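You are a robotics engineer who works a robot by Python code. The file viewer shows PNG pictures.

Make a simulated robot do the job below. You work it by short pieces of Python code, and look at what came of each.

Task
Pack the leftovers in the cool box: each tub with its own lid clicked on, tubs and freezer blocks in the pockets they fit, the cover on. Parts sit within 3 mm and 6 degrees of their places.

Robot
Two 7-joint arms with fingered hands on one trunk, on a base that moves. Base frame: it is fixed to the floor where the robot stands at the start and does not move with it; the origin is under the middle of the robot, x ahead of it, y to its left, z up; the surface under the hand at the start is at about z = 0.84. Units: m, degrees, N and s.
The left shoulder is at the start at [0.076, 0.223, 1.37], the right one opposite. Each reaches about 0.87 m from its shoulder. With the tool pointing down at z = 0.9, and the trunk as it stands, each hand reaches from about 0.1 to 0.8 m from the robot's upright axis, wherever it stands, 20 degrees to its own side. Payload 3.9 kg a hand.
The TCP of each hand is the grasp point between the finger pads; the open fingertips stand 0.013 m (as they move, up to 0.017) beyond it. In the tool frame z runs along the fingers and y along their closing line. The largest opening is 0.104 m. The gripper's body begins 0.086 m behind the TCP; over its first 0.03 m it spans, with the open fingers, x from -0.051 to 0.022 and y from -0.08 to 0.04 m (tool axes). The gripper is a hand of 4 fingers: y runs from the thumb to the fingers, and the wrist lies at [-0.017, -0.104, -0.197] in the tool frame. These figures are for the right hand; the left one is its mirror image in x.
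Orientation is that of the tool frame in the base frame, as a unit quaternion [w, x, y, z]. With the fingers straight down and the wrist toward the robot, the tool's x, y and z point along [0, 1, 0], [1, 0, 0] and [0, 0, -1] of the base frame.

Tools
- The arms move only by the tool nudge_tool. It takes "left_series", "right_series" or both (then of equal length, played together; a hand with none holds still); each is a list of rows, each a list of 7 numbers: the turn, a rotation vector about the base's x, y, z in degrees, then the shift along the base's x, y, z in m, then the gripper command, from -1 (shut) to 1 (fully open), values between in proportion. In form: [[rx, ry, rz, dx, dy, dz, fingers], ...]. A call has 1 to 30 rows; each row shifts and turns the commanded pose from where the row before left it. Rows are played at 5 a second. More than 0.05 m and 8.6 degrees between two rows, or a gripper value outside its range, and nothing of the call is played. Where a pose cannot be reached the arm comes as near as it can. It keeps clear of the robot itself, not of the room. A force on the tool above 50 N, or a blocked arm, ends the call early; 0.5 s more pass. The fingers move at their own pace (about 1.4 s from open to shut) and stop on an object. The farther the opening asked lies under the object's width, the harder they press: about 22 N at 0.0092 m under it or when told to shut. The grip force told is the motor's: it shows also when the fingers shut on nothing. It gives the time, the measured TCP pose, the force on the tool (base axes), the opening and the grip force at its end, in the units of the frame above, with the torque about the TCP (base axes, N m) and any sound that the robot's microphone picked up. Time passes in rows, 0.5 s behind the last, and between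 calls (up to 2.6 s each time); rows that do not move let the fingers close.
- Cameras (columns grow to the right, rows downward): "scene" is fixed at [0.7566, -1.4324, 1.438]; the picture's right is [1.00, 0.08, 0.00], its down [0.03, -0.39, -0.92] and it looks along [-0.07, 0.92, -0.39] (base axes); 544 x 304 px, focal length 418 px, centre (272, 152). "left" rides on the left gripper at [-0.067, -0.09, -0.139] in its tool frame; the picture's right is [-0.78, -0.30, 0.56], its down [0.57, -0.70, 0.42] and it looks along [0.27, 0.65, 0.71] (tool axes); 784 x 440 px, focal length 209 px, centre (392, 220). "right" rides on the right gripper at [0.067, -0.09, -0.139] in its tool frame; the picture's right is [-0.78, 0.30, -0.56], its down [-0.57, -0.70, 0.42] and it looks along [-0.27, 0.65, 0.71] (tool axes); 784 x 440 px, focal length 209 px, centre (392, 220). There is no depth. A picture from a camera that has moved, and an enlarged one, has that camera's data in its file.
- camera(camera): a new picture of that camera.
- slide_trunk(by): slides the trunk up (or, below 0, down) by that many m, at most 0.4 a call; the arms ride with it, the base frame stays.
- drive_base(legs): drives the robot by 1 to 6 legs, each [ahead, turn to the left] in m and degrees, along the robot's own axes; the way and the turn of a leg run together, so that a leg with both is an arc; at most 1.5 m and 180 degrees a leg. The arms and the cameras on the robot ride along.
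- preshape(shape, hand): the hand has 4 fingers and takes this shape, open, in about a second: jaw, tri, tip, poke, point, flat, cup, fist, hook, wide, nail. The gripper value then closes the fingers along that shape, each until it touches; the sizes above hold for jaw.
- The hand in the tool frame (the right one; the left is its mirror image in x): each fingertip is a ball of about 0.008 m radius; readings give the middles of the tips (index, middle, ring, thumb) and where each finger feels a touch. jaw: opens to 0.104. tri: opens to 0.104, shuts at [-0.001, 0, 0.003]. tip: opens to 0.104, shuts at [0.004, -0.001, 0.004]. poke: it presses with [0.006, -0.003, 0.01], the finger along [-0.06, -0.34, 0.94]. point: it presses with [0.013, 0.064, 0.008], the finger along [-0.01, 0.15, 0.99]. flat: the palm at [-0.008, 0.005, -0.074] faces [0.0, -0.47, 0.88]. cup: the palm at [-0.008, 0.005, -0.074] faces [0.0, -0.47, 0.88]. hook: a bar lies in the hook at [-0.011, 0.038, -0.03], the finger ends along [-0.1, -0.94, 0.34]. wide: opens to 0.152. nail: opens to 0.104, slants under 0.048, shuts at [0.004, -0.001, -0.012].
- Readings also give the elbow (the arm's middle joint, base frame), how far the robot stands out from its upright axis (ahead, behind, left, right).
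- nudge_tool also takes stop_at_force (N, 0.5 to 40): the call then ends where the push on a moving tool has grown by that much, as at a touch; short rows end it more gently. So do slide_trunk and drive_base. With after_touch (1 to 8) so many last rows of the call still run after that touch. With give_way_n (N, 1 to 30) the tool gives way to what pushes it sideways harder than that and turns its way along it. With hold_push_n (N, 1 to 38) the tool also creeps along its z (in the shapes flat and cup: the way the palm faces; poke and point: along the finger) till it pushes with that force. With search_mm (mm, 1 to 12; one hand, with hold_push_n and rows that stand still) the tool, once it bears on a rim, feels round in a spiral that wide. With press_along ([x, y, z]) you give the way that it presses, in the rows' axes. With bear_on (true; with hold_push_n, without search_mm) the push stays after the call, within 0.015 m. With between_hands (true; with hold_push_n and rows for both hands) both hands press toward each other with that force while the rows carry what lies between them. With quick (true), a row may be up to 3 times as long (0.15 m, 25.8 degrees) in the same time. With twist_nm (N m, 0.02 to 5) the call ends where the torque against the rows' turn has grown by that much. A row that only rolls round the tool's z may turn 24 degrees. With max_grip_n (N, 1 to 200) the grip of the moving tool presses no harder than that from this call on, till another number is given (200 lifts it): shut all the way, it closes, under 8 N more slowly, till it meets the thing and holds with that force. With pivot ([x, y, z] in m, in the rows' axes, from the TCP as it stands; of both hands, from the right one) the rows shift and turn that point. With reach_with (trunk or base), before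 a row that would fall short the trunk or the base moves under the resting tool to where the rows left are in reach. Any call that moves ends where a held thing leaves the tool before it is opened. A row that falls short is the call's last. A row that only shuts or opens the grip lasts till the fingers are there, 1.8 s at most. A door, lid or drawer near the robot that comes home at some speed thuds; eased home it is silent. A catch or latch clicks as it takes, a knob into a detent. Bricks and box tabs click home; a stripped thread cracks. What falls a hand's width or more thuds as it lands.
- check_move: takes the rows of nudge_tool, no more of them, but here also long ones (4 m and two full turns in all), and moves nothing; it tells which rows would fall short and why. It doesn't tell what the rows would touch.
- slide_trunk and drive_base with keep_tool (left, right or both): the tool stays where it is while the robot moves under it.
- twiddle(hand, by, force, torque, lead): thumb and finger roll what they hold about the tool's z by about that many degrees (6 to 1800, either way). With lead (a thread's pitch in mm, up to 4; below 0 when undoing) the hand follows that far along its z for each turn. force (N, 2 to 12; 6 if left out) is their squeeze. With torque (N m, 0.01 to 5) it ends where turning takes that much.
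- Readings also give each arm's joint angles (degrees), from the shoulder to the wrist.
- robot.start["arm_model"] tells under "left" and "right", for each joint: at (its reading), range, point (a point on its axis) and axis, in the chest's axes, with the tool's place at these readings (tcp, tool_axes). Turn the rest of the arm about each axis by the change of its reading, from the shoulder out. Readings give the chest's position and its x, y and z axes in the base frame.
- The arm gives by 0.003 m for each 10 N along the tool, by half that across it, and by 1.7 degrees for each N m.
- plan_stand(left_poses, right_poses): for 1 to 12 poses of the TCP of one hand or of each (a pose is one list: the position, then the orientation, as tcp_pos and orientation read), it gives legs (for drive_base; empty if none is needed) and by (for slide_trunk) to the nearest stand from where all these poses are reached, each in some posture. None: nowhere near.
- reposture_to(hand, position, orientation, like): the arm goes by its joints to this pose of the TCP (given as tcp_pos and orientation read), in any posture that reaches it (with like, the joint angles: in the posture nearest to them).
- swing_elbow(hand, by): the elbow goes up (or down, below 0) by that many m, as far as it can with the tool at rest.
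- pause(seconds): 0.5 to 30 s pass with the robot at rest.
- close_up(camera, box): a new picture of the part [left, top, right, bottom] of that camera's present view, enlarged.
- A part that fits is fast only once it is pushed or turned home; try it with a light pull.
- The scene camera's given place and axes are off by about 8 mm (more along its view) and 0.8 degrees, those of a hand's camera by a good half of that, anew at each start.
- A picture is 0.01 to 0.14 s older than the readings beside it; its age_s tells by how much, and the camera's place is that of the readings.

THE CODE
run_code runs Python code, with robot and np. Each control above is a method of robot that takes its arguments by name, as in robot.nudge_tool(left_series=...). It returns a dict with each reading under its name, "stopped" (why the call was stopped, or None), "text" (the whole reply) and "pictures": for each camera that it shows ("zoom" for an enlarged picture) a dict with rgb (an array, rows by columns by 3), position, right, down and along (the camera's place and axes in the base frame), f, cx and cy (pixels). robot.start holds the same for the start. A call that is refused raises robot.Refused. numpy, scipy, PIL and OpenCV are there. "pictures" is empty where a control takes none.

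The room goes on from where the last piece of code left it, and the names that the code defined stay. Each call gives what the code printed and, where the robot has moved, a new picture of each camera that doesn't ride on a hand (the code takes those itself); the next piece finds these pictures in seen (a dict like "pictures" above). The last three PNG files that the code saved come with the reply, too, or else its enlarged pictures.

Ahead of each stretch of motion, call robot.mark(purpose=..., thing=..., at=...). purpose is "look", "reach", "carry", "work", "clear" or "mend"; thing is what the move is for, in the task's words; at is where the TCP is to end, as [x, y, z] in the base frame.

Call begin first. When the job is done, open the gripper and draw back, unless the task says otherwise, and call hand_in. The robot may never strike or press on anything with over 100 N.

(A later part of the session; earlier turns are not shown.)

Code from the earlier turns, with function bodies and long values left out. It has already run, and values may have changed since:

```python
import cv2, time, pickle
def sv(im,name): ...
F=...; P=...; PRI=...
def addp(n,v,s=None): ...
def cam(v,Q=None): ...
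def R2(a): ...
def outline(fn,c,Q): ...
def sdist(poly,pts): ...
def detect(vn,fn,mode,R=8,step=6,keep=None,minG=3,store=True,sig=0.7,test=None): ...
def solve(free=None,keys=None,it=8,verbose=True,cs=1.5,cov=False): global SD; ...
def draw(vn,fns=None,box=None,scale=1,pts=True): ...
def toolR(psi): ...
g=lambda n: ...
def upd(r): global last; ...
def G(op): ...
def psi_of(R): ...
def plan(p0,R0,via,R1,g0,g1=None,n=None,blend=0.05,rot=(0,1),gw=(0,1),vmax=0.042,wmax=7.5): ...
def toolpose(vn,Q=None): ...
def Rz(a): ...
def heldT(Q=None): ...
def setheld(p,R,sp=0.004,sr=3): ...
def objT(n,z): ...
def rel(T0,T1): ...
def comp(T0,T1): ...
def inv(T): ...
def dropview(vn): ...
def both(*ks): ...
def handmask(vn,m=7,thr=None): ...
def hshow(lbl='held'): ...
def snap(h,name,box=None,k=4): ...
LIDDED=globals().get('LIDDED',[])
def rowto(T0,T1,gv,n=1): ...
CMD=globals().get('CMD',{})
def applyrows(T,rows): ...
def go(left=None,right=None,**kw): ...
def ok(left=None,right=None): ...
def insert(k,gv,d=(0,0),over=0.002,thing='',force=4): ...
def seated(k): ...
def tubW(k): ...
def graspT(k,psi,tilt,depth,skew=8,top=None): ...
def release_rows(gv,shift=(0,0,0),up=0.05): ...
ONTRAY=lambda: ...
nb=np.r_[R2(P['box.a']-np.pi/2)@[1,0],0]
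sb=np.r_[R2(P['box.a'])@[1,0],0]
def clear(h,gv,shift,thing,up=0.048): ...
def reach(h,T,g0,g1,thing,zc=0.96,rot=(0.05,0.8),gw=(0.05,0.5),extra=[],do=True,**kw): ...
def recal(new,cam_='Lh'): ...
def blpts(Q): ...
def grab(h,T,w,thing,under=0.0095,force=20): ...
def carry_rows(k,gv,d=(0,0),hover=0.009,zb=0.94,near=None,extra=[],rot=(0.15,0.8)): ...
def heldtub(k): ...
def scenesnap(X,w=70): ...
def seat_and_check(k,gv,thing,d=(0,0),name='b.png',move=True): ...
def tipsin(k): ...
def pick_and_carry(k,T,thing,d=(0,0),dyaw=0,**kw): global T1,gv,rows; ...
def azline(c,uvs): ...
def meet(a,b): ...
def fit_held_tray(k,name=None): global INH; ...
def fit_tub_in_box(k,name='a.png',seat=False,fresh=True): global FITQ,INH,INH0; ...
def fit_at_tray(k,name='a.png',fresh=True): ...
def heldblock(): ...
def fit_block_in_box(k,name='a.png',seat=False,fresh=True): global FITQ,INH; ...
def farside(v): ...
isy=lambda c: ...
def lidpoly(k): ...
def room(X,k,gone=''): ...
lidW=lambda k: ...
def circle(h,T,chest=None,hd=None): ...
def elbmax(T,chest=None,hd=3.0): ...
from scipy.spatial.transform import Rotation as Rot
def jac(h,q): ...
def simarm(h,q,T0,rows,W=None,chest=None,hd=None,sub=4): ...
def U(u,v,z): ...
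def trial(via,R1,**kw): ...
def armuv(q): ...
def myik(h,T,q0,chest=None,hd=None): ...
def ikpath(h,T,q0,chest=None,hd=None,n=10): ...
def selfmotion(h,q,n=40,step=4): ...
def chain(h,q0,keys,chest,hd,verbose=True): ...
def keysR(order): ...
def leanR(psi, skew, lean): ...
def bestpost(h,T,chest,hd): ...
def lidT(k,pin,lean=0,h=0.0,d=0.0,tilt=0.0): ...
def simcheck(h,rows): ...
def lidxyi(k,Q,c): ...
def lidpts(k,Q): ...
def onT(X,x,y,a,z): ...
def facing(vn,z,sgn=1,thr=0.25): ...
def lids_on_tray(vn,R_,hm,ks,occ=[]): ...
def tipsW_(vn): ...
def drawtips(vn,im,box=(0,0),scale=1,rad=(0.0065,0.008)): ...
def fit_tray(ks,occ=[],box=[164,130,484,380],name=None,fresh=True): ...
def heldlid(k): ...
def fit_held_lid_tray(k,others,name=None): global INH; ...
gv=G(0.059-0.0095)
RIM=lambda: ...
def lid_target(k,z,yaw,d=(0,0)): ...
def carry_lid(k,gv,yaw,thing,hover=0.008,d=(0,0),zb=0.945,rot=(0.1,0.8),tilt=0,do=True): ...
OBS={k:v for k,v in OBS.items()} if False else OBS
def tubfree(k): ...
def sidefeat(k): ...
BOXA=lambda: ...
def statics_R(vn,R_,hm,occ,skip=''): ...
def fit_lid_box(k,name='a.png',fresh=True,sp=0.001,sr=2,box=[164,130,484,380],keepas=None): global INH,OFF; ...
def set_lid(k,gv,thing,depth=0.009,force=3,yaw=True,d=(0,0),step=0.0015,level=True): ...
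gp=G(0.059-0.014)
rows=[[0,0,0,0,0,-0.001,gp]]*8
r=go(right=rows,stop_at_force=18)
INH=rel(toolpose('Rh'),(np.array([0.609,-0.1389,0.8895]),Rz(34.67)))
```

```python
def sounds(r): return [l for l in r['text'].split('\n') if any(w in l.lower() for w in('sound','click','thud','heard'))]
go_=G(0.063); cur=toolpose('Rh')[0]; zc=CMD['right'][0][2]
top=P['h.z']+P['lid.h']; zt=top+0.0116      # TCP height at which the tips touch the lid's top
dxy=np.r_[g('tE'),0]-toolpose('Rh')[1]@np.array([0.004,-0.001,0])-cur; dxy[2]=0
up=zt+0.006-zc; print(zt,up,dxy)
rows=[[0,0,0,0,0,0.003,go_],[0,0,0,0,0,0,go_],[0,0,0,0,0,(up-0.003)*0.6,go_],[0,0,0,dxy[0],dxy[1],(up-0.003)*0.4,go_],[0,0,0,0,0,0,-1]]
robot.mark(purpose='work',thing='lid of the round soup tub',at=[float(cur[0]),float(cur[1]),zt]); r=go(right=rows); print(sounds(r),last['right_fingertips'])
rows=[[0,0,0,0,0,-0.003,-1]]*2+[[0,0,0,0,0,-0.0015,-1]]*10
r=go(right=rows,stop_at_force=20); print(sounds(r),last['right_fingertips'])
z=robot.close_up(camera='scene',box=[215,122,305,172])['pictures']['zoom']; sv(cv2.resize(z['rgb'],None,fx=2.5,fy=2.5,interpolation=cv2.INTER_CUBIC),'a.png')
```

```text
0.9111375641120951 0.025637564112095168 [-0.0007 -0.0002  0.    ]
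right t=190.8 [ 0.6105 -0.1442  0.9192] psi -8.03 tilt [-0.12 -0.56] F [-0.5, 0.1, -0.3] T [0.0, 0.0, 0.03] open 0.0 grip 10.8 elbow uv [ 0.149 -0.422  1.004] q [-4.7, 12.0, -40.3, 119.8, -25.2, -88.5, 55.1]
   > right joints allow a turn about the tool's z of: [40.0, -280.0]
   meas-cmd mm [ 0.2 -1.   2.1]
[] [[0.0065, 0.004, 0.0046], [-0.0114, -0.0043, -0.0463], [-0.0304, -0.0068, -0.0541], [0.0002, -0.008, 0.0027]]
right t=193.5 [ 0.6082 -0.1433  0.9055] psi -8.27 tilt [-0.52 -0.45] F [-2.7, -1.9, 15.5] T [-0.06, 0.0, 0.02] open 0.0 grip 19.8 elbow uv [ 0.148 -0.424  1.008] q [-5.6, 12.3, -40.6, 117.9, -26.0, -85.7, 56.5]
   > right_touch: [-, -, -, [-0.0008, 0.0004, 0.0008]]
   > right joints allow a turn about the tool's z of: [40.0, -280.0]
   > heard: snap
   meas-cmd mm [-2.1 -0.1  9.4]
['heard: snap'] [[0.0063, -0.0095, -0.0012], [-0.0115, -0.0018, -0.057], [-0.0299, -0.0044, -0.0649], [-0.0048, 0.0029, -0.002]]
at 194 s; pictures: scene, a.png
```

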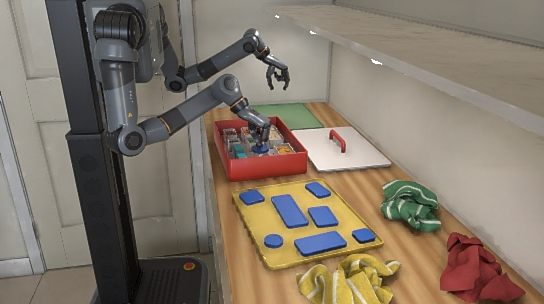

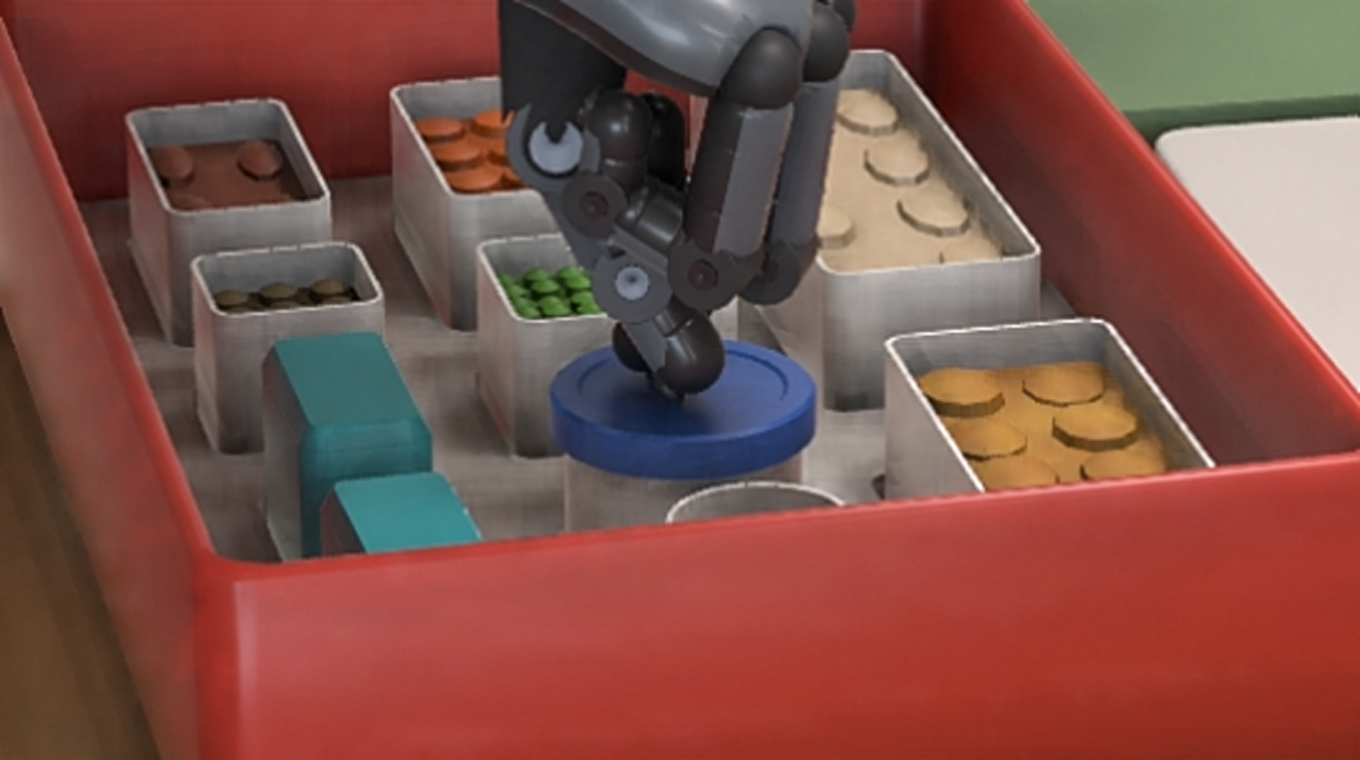

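```python
def fit_lid_world(k,T,name='a.png',fresh=True,sp=0.0015,sr=1.5,box=[164,130,484,380],Rs=(8,5,3)):
    global OFF
    if fresh: snap('right','Rh',box)
    else: dropview('Rh')
    hm=handmask('Rh'); heldlid(k); setheld(*T,sp,sr)
    if k in 'EF': PRI['h.a']=(P['h.a'],0)
    for R_ in(14,5,3):
        statics_R('Rh',R_,hm,['hs'],skip=k); solve(free=lambda q:q.startswith('Rh'),cs=R_/2.5,verbose=False)
    if fresh: scenesnap(T[0])
    dropview('Sh'); sm=lambda p,n:sdist(outline('wallR',cam('Sh'),P),p)>6
    for R_ in Rs:
        detect('Rh','hs','blue',R=R_,step=6,keep=hm,sig=1.0); detect('Sh','hs','blue',R=R_+2,step=6,keep=sm,sig=1.5)
        solve(free=lambda q:q.startswith(('Rh','h.')),cs=R_/3,verbose=R_==Rs[-1])
    hshow(); p,R=heldT(); OFF=(p[:2]-g('t'+k))@R2(BOXA())
    dy=0 if k in 'EF' else (np.degrees(P['h.a']-P[f't{k}.a'])+45)%90-45
    print('tool',toolpose('Rh')[0],'-cmd',((toolpose('Rh')[0]-CMD['right'][0])*1000).round(1))
    print('off tub (depth,side) mm',(OFF*1000).round(2),'yaw %.2f'%dy,'bottom over rim %.2f'%((p[2]-RIM())*1000),'far edge up %.2f left edge up %.2f deg'%(np.degrees(-R[:,2]@nb),np.degrees(-R[:,2]@sb)))
    a=draw('Rh',None); a2=draw('Sh',['hs','u'+k]); sv(np.vstack([a[100:900,150:1238],a2[:,:1088]]),name); dropview('Sh')
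fit_lid_world('E',(np.array([0.6091,-0.139,0.889]),Rz(34.67)))
```

```text
{'Rh': (1303, 0.13), 'Sh': (98, 0.4)}
held [ 609.1 -138.7  888.3] yaw 34.67 roll 0.07 pitch -0.12 sd [0.08 0.09 0.08 0.   0.26 0.26]
tool [ 0.6078 -0.143   0.9057] -cmd [-2.4  0.2  9.6]
off tub (depth,side) mm [0.42 0.13] yaw 0.00 bottom over rim -7.16 far edge up 0.10 left edge up 0.10 deg
at 194 s; pictures: a.png
```

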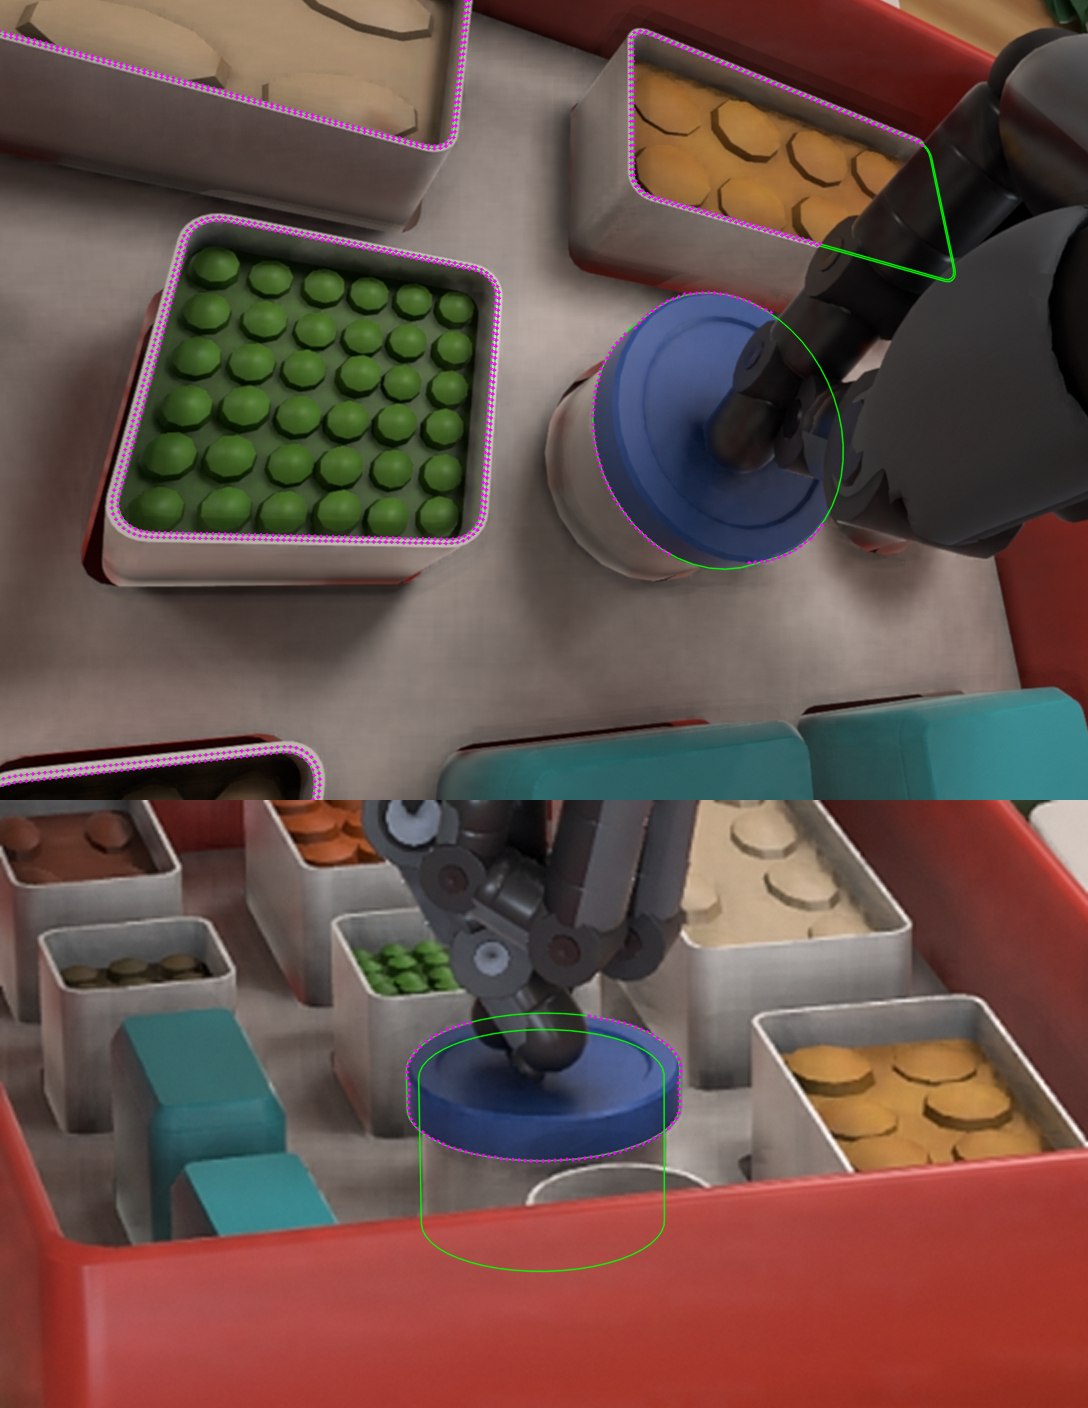

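```python
addp('cl.z',P['h.z'],0.0003)
def lidded(k):
    addp(f'c{k}.x',P['h.x'],0.0003);addp(f'c{k}.y',P['h.y'],0.0003);addp(f'c{k}.a',P['h.a'],0.0 if k in 'EF' else 0.005)
    F['c'+k]=lambda Q:(onT(lidpts(k,Q),Q[f'c{k}.x'],Q[f'c{k}.y'],Q[f'c{k}.a'],Q['cl.z']),True)
    if k not in LIDDED: LIDDED.append(k)
lidded('E'); TAKEN=['E']
NAME=dict(A='lid of the long tub',B='lid of the nugget tub',C='lid of the carrot tub',D='lid of the pea tub',E='lid of the round soup tub',F='lid of the small round tub',G='lid of the sausage tub',H='lid of the olive tub')
def lidG(k,pin,lean=0,h=0.0,d=0.0,s=0.0):
    T=lidT(k,pin,lean,h,d); return T[0]+np.r_[R2(np.radians(pin))[:,1],0]*s,T[1]
def to_lid(k,T,g0,g1,zb=0.965,rot=(0.2,0.85),gw=(0.15,0.5),frm=None,do=True):
    T0=CMD['right']; e=T[0]-T0[0]; e[2]=0; e/=np.linalg.norm(e)
    # stay high until the hand is past the box wall
    s0=(T0[0][:2]-g('box'))@sb[:2]; Lw=(-0.187-0.035-s0)/(e@sb); pw=np.r_[(T0[0]+e*Lw)[:2],zb]
    via=[np.r_[T0[0][:2],zb]]+([pw] if np.linalg.norm(pw[:2]-T[0][:2])>0.03 else [])+[T[0]+[0,0,0.045],T[0]]
    rows=plan(*T0,via,T[1],g0,g1,blend=0.03,rot=rot,gw=gw); print(len(rows)); simcheck('right',rows)
    if not ok(right=rows) or not do: return None
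    robot.mark(purpose='reach',thing=NAME[k],at=T[0].tolist()); return go(right=rows)
ontray=lambda: [j for j in 'ABCDEFGH' if j not in TAKEN]
pinA=np.degrees(P['lA.a'])-90
r=to_lid('A',lidG('A',pinA,h=0.010,s=-0.005),-1,G(0.059+0.014))
hm=fit_tray(ontray(),name='a.png'); print(last['right_fingertips'])
```

```text
13
model: elbow u,v,z ranges [ 0.12 -0.55  1.  ] [ 0.17 -0.42  1.06] end q [ -7.  34.   5. 102.  37. -59.  -3.] margin 14.0 j 4
every row is in reach
right fingertips at the last pose, as now bent (base frame): [[0.712, -0.46, 0.869], [0.723, -0.475, 0.925], [0.725, -0.494, 0.933], [0.727, -0.468, 0.87]]
right t=196.5 [ 0.7228 -0.4644  0.8673] psi 12.91 tilt [-0.09  0.07] F [-0.6, 0.0, 0.6] T [0.01, 0.01, -0.03] open 0.0737 grip 0.0 elbow uv [ 0.133 -0.544  1.057] q [-8.0, 34.7, 5.3, 102.6, 37.1, -58.7, -2.8]
   > right joints allow a turn about the tool's z of: [200.0, -180.0]
   meas-cmd mm [-0.8 -0.7  1. ]
{'Rh': (173, 0.11)}
tool [ 0.7227 -0.4645  0.8681] - cmd [-0.8 -0.8  1.8] - meas [-0.1 -0.1  0.8] sd [0.22 0.2  0.11]
[[0.0106, 0.0426, 0.0033], [-0.0111, -0.0031, -0.0454], [-0.0299, -0.007, -0.053], [-0.0001, -0.0456, 0.0035]]
at 196 s; pictures: scene, a.png
```

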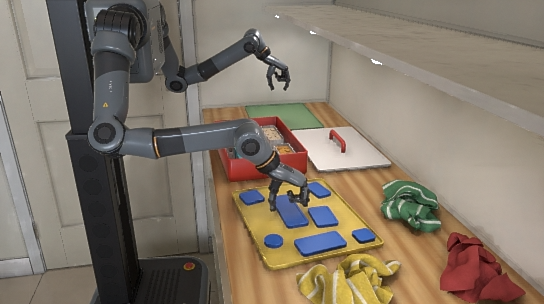

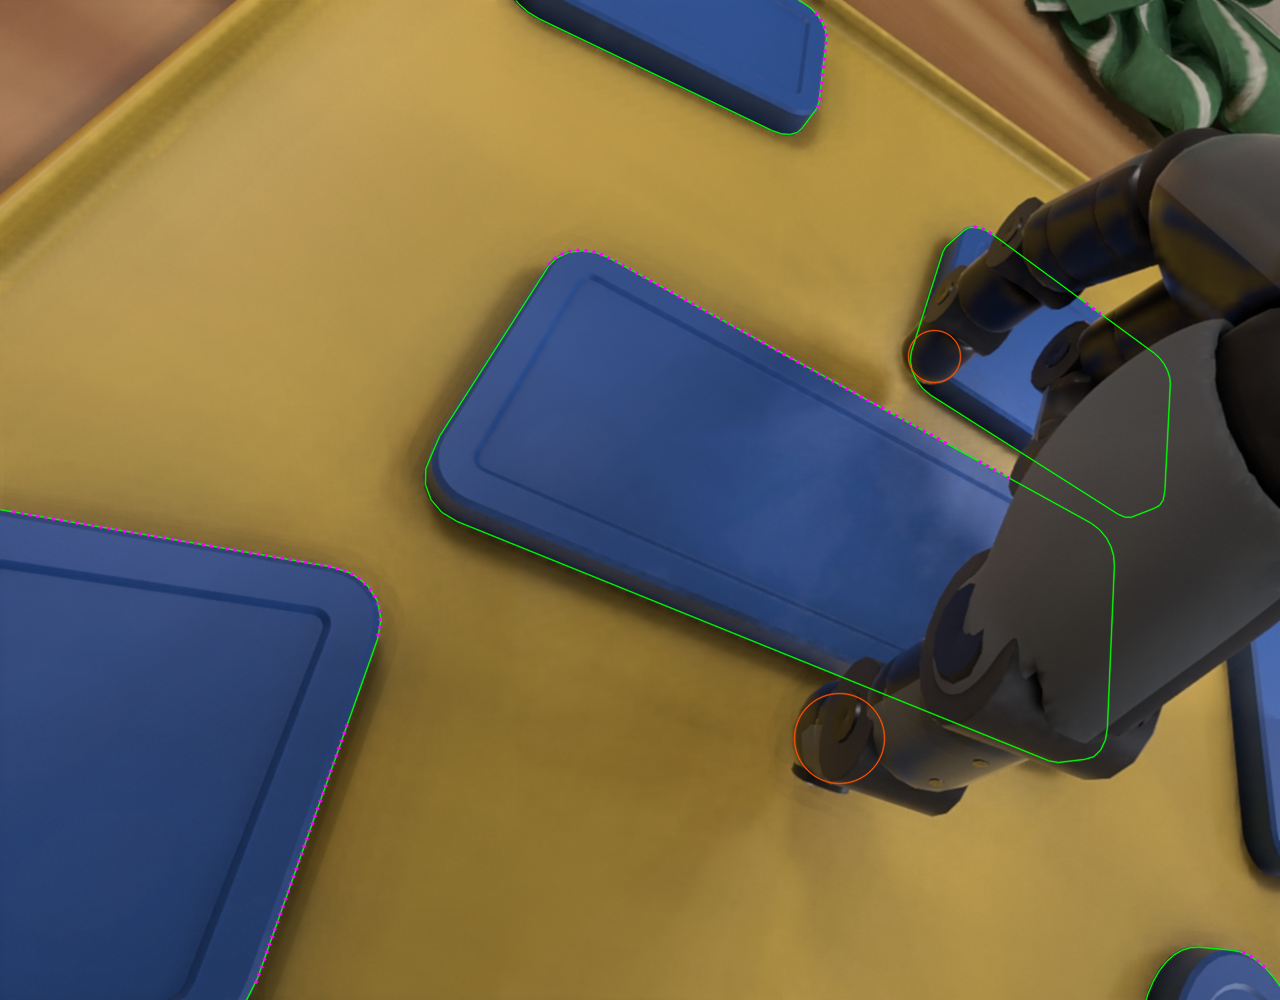

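```python
def take_lid(k,T,pre=None,under=0.0105,wo=0.010):
    global gv
    w=lidW(k); cur=toolpose('Rh'); gv=G(w-under); go1=G(w+wo)
    r0=np.array(rowto(cur,(T[0]+[0,0,0.0002],T[1]),go1,1))[0]; print('correction',r0[:3].round(2),(r0[3:6]*1000).round(1))
    rows=[np.r_[r0[:5],r0[5]*0.65,go1],[0,0,0,0,0,r0[5]*0.35,go1],[0,0,0,0,0,0,gv],[0,0,0,0,0,0,gv]]
    robot.mark(purpose='reach',thing=NAME[k],at=T[0].tolist()); go(right=rows,max_grip_n=20); print(last['right_fingertips'])
    TAKEN.append(k)
def fit_held_lid_tray(k,others,name=None,box=[164,130,484,380]):
    global INH
    heldlid(k); setheld(*objT('l'+k,P['ytray.z']),0.004,3); PRI['h.z']=(P['h.z'],0.0004);PRI['h.r1']=(0,0.01);PRI['h.r2']=(0,0.01)
    if k in 'EF': PRI['h.a']=(P['h.a'],0)
    hm=fit_tray(others,occ=['hs'],box=box)
    for R_ in(22,12,6,3):
        detect('Rh','hs','lid',R=R_,step=6,keep=both(hm,facing('Rh',0.8545,-1)))
        if R_>10: detect('Rh','ht','blue',R=R_,step=6,keep=both(hm,facing('Rh',0.8545,1,0.3)),sig=1.0,minG=2)
        else: detect('Rh','ht','blue',R=min(R_,4),step=6,keep=both(hm,facing('Rh',0.8545,1,0.3)),sig=1.0,minG=2)
        solve(free=lambda k:k.startswith(('Rh','h.')),cs=R_/2.5,verbose=R_==3)
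    hshow(); INH=rel(toolpose('Rh'),heldT()); print('in hand',INH[0],'moved',((heldT()[0][:2]-g('l'+k))*1000).round(1),round(np.degrees(P['h.a']-P[f'l{k}.a']),2))
    if name: sv(drawtips('Rh',draw('Rh')),name)
take_lid('A',lidG('A',pinA,s=-0.005)); fit_held_lid_tray('A',ontray(),'a.png')
```

```text
correction [-0.03  0.12  0.11] [  0.8   0.8 -11.6]
right t=198.1 [ 0.7236 -0.4624  0.8568] psi 12.91 tilt [-0.07 -0.09] F [0.8, -0.5, 1.6] T [0.04, -0.06, -0.02] open 0.0565 grip 19.7 elbow uv [ 0.134 -0.54   1.057] q [-7.8, 34.0, 4.5, 101.2, 36.5, -57.2, -3.2]
   > left_mean force: [0.11, 0.08, -0.15]
   > right_mean force: [-0.06, -0.01, 2.29]
   > right_touch: [[0.0108, 0.0298, 0.0066], -, -, [0.0006, -0.0316, 0.0039]]
   > right joints allow a turn about the tool's z of: [200.0, -180.0]
   meas-cmd mm [-0.8  0.5  2.1]
[[0.0097, 0.0342, 0.004], [-0.0111, -0.0031, -0.0454], [-0.0302, -0.0068, -0.0548], [0.0001, -0.0369, 0.0033]]
{'Rh': (112, 0.05)}
tool [ 0.7232 -0.4625  0.8567] - cmd [-1.2  0.4  2. ] - meas [-0.4 -0.1 -0.1] sd [0.37 0.3  0.22]
{'Rh': (219, 0.08)}
held [ 718.4 -455.   846.7] yaw 112.05 roll -3.28 pitch -1.05 sd [0.24 0.16 0.36 0.26 0.37 0.36]
in hand [ 0.0084 -0.0032  0.0095] moved [-1.3 -0.3] 1.03
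at 198 s; pictures: scene, a.png
```

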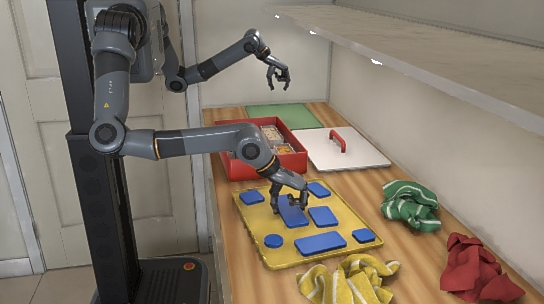

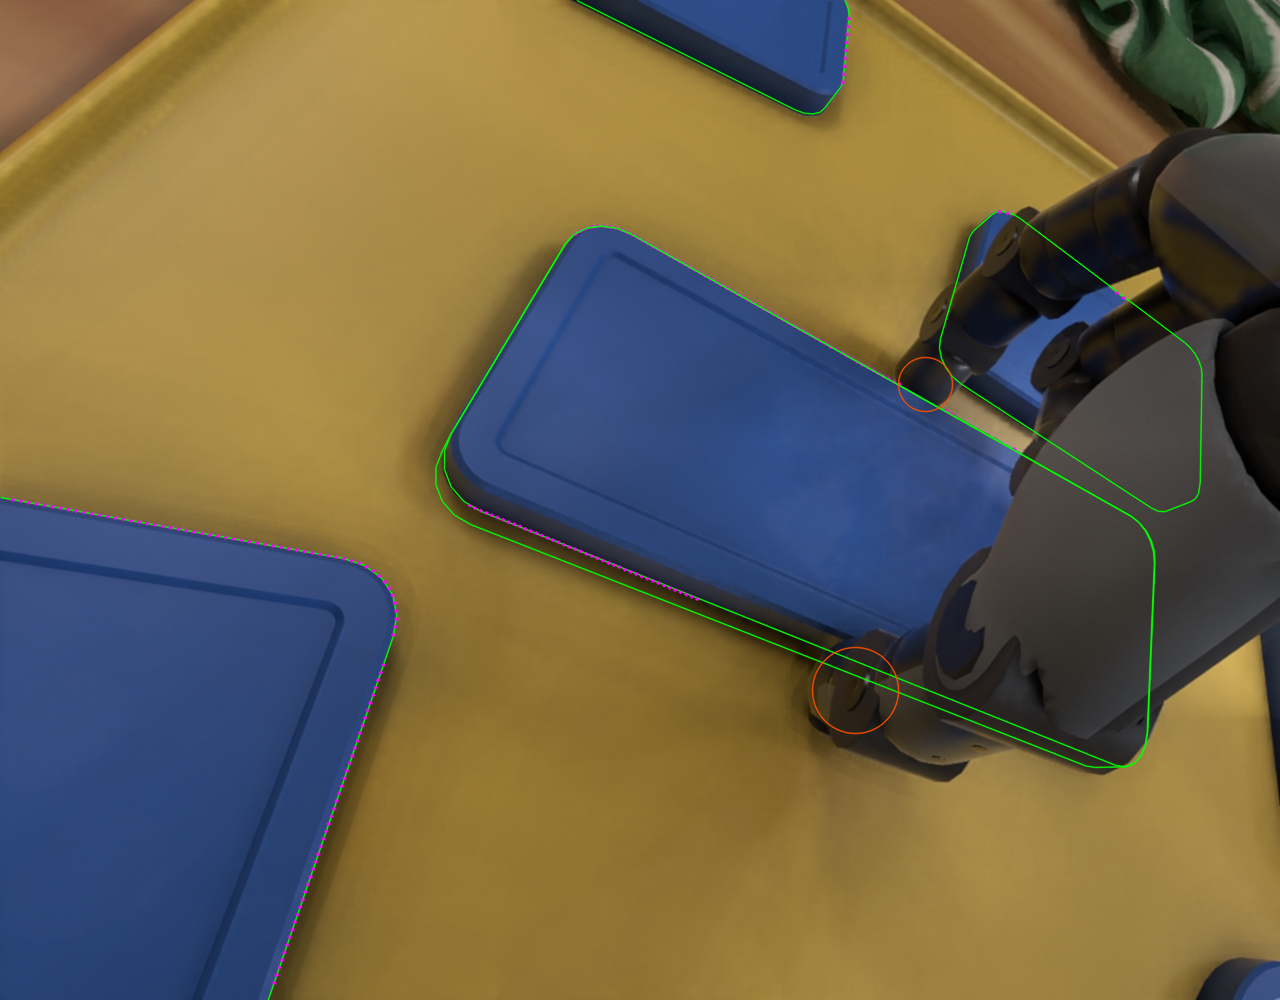

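```python
def fit_held_lid_tray(k,others,name=None,box=[164,130,484,380],fresh=True):
    global INH
    heldlid(k); setheld(*objT('l'+k,P['ytray.z']),0.004,3); PRI['h.z']=(P['h.z'],0.0002);PRI['h.r1']=(0,0.003);PRI['h.r2']=(0,0.003)
    if k in 'EF': PRI['h.a']=(P['h.a'],0)
    if not fresh: dropview('Rh')
    hm=fit_tray(others,occ=['hs'],box=box,fresh=fresh); F['hs2']=F['hs']
    for R_ in(24,12,6,3):
        detect('Rh','hs','lid',R=R_,step=6,keep=both(hm,facing('Rh',0.8545,-1,0.05)))
        if R_<20: detect('Rh','hs2','any',R=min(R_,8),step=6,keep=both(hm,facing('Rh',0.8545,1,0.05)),sig=1.2,minG=2)
        solve(free=lambda k:k.startswith(('Rh','h.')),cs=R_/2.5,verbose=R_==3)
    hshow(); INH=rel(toolpose('Rh'),heldT()); print('in hand',INH[0],'moved',((heldT()[0][:2]-g('l'+k))*1000).round(1),round(np.degrees(P['h.a']-P[f'l{k}.a']),2))
    if name: sv(drawtips('Rh',draw('Rh',[f for v,f in OBS if v=='Rh']+['hr'])),name)
fit_held_lid_tray('A',ontray(),'a.png',fresh=False)
```

```text
{'Rh': (112, 0.05)}
tool [ 0.7232 -0.4625  0.8567] - cmd [-1.2  0.4  2. ] - meas [-0.4 -0.1 -0.1] sd [0.37 0.3  0.22]
{'Rh': (287, 0.08)}
held [ 720.5 -454.   845.3] yaw 111.36 roll -0.00 pitch -0.02 sd [0.11 0.08 0.17 0.11 0.16 0.14]
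in hand [ 0.0089 -0.0008  0.0114] moved [0.7 0.6] 0.34
at 198 s; pictures: a.png
```

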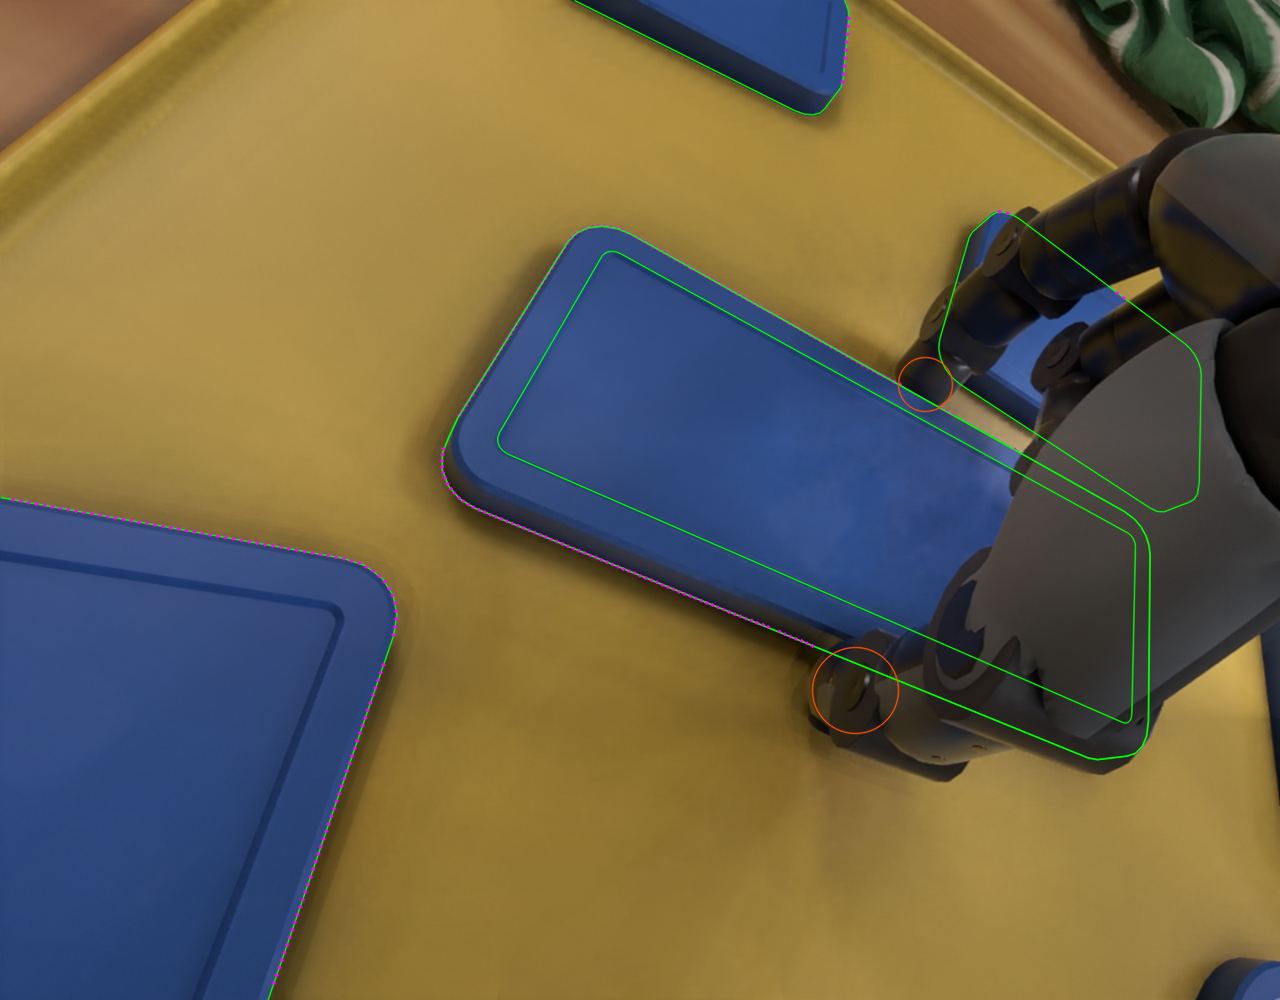

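```python
TILT=11.0; th=np.radians(TILT)
def tub_hw(k): return (P[f'p{k}.W']-P['tub.clr']+P['tub.t'])/2
def d_tilt(k,gap): return -tub_hw(k)-gap+lidW(k)/2*np.cos(th)
def yaw_for(k): return np.degrees(P[f't{k}.a']+np.pi*np.round((P['h.a']-P[f't{k}.a'])/np.pi))
print(tub_hw('A'),d_tilt('A',0.0035),yaw_for('A'))
r=carry_lid('A',gv,yaw_for('A'),NAME['A'],hover=0.008+0.0295*np.sin(th),d=(d_tilt('A',0.0035),0),tilt=TILT,zb=0.955)
if r: fit_lid_box('A',sp=0.0015,sr=3)
```

```text
0.02657159561118907 -0.0009883922280358205 108.70243400128703
17 [0.6354 0.0067 0.9202] 10.070644720484397
model: elbow u,v,z ranges [ 0.13 -0.55  1.  ] [ 0.21 -0.37  1.06] end q [  5.   2. -49. 102. -32. -72.  53.] margin 16.0 j 4
every row is in reach
right fingertips at the last pose, as now bent (base frame): [[0.666, 0.022, 0.925], [0.625, -0.008, 0.966], [0.623, -0.028, 0.974], [0.599, 0.0, 0.912]]
right t=202.0 [0.6333 0.0066 0.9223] psi 10.10 tilt [-11.15   1.7 ] F [0.1, 0.1, 0.0] T [-0.03, 0.03, -0.02] open 0.0537 grip 11.7 elbow uv [ 0.244 -0.424  1.017] q [13.8, 12.9, -56.5, 105.2, -23.5, -77.0, 64.5]
   > right_touch: [[0.0089, 0.0291, 0.0034], -, -, [0.0002, -0.0303, 0.0033]]
   > right joints allow a turn about the tool's z of: [40.0, -270.0]
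   meas-cmd mm [-2.1 -0.1  2.1]
{'Rh': (735, 0.1), 'Sh': (109, 0.38)}
held [634.1  15.7 911.3] yaw 109.14 roll -11.73 pitch 0.87 sd [0.1  0.08 0.11 0.09 0.27 0.08]
in hand [ 0.0086 -0.0006  0.0118] tool [0.634  0.0066 0.9228] -cmd [-1.4 -0.1  2.6]
off tub (depth,side) mm [-2.09  0.02] yaw 0.43 bottom over rim 15.9 far edge up 11.65 left edge up -0.83 deg
at 202 s; pictures: scene, a.png
```

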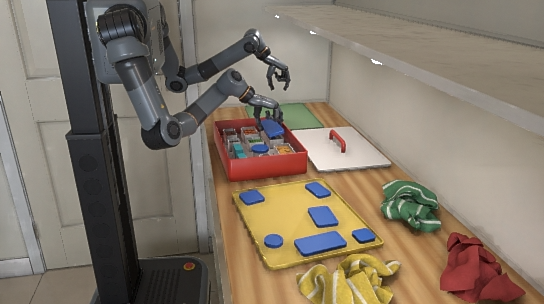

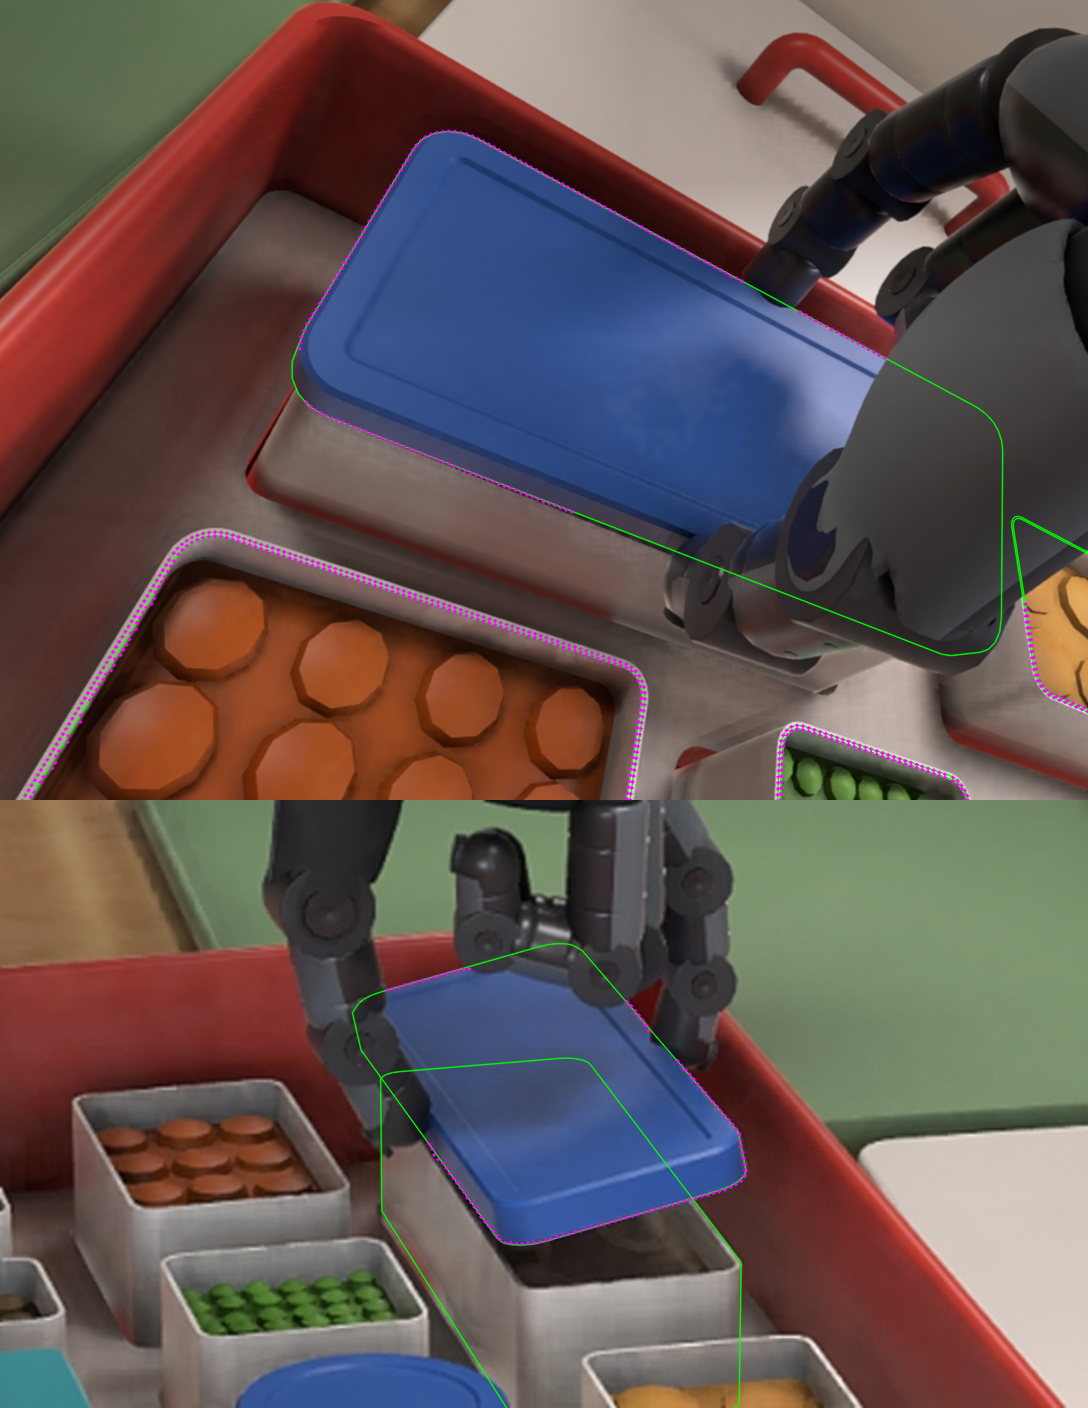

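```python
def hook_lid(k,gv,gap=0.0035,fwd=0.002):
    zend=RIM()-0.0062+lidW(k)/2*np.sin(th); p,R=heldT()
    Tl=lid_target(k,min(p[2],zend+0.0105),yaw_for(k),(d_tilt(k,gap),0)); Tl=(Tl[0],Rot.from_rotvec(-sb*th).as_matrix()@Tl[1])
    T1=comp(Tl,inv(INH)); rows=list(rowto(toolpose('Rh'),T1,gv,1)); tot=Tl[0][2]-zend; n=6
    print('corr',np.round(rows[0][:3],2),np.round(np.array(rows[0][3:6])*1000,1))
    rows+=[[0,0,0,0,0,-tot/n,gv]]*n+[[0,0,0,*(nb*fwd/2),gv]]*2
    robot.mark(purpose='carry',thing=NAME[k],at=applyrows(CMD['right'],rows)[0].tolist()); return go(right=rows,stop_at_force=3.5)
r=hook_lid('A',gv); fit_lid_box('A',sp=0.0015,sr=2)
def nearedge(k):
    p,R=heldT(); X=p+R@np.array([[x,y,0] for x in(-P[f'l{k}.L']/2+0.01,P[f'l{k}.L']/2-0.01) for y in(-lidW(k)/2,lidW(k)/2)]).T.T if False else None
    L=P[f'l{k}.L']/2-0.01; X=np.array([[x,y,0] for x in(-L,L) for y in(-lidW(k)/2,lidW(k)/2)])@R.T+p
    a=P[f't{k}.a']; e=R2(a)[:,1]; e=e*np.sign(e@nb[:2])
    for x in X: print('  bottom corner: depth off tub side %.1f, over rim %.1f'%((abs((x[:2]-g('t'+k))@e)-tub_hw(k))*1000,(x[2]-RIM())*1000),'far' if (x[:2]-g('t'+k))@e>0 else 'near')
```

```text
corr [ 0.65  1.   -0.43] [ 1.2  0.2 -6. ]
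right t=204.2 [0.6372 0.0064 0.9046] psi 9.48 tilt [-10.14   2.42] F [-0.2, -0.3, 0.8] T [0.01, 0.03, 0.01] open 0.0537 grip 11.7 elbow uv [ 0.244 -0.423  1.017] q [13.4, 12.6, -56.1, 102.4, -23.2, -74.6, 65.7]
   > right_touch: [[0.0086, 0.0299, 0.0039], -, -, [-0.0003, -0.0298, 0.0024]]
   > right joints allow a turn about the tool's z of: [40.0, -270.0]
   meas-cmd mm [-1.3 -1.2  1. ]
{'Rh': (740, 0.11), 'Sh': (89, 0.26)}
held [636.7  16.2 893.6] yaw 108.80 roll -10.22 pitch -0.58 sd [0.09 0.09 0.1  0.09 0.26 0.08]
in hand [ 0.0088 -0.0007  0.0115] tool [0.637  0.0069 0.9047] -cmd [-1.5 -0.7  1. ]
off tub (depth,side) mm [ 0.59 -0.34] yaw 0.09 bottom over rim -1.9 far edge up 10.17 left edge up 0.53 deg
at 204 s; pictures: scene, a.png
```

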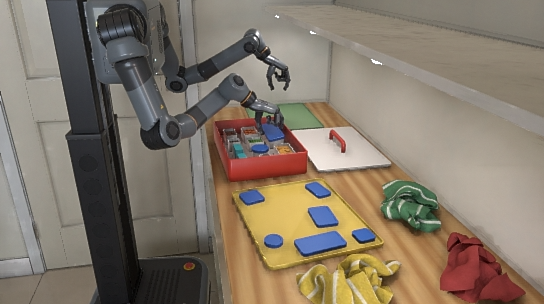

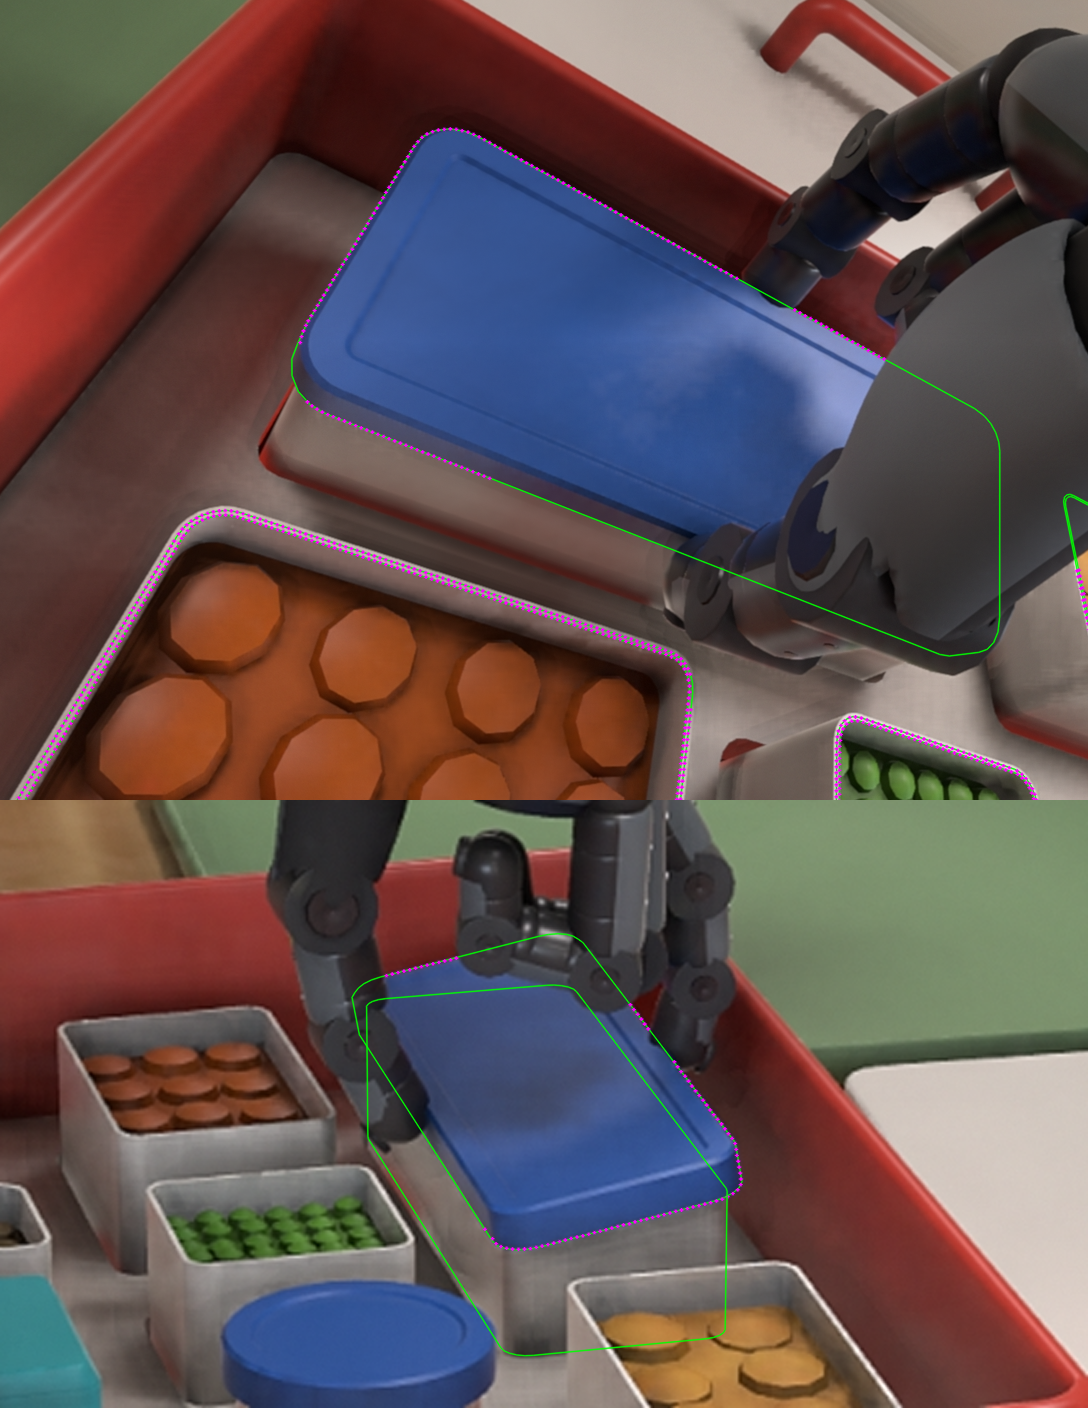

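```python
PO=0.016
def press_pose(k,R,h=0.005,c=None):
    c=g('t'+k) if c is None else c
    return np.r_[c,RIM()-0.0061+P['lid.h']+0.0116+h]-R@np.array([0.004,-0.0008,0])*[1,1,0],R
def release_to_press(k,up=0.014,back=0.001,wo=0.0035,R=None):
    cur=toolpose('Rh'); go1=G(lidW(k)+wo); gp=G(PO); e=cur[1][:,1]*[1,1,0]
    R=toolR(psi_of(cur[1])) if R is None else R
    rows=[[0,0,0,*(-e*back),go1],[0,0,0,0,0,0,go1],[0,0,0,0,0,up*0.5,go1],[0,0,0,0,0,up*0.5,go1]]
    T1=press_pose(k,R); rows+=[[0,0,0,0,0,0.002,gp]]; rows+=list(rowto(applyrows(cur,rows),T1,gp,3))
    robot.mark(purpose='work',thing=NAME[k],at=T1[0].tolist()); return go(right=rows)
r=release_to_press('A',up=0.019); print(sounds(r))
fit_lid_world('A',(np.r_[g('tA')+nb[:2]*0.0005,RIM()-0.0061],Rz(yaw_for('A'))),sp=0.002,sr=3,Rs=(12,6,3))
```

```text
right t=206.2 [0.6391 0.0124 0.9165] psi 9.65 tilt [-0.28  0.38] F [0.8, 0.4, -0.3] T [0.03, 0.0, 0.02] open 0.0182 grip 9.3 elbow uv [ 0.286 -0.418  1.032] q [21.9, 11.8, -55.3, 101.9, -8.4, -85.4, 63.2]
   > right joints allow a turn about the tool's z of: [40.0, -240.0]
   meas-cmd mm [ 0.1 -0.8  1.4]
[]
{'Rh': (772, 0.11), 'Sh': (137, 0.28)}
held [636.2  16.5 889.6] yaw 108.29 roll -0.13 pitch 0.01 sd [0.08 0.09 0.11 0.08 0.25 0.09]
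tool [0.6381 0.0129 0.9164] -cmd [-0.9 -0.4  1.3]
off tub (depth,side) mm [0.19 0.05] yaw -0.42 bottom over rim -5.88 far edge up 0.13 left edge up -0.01 deg
at 206 s; pictures: scene, a.png
```

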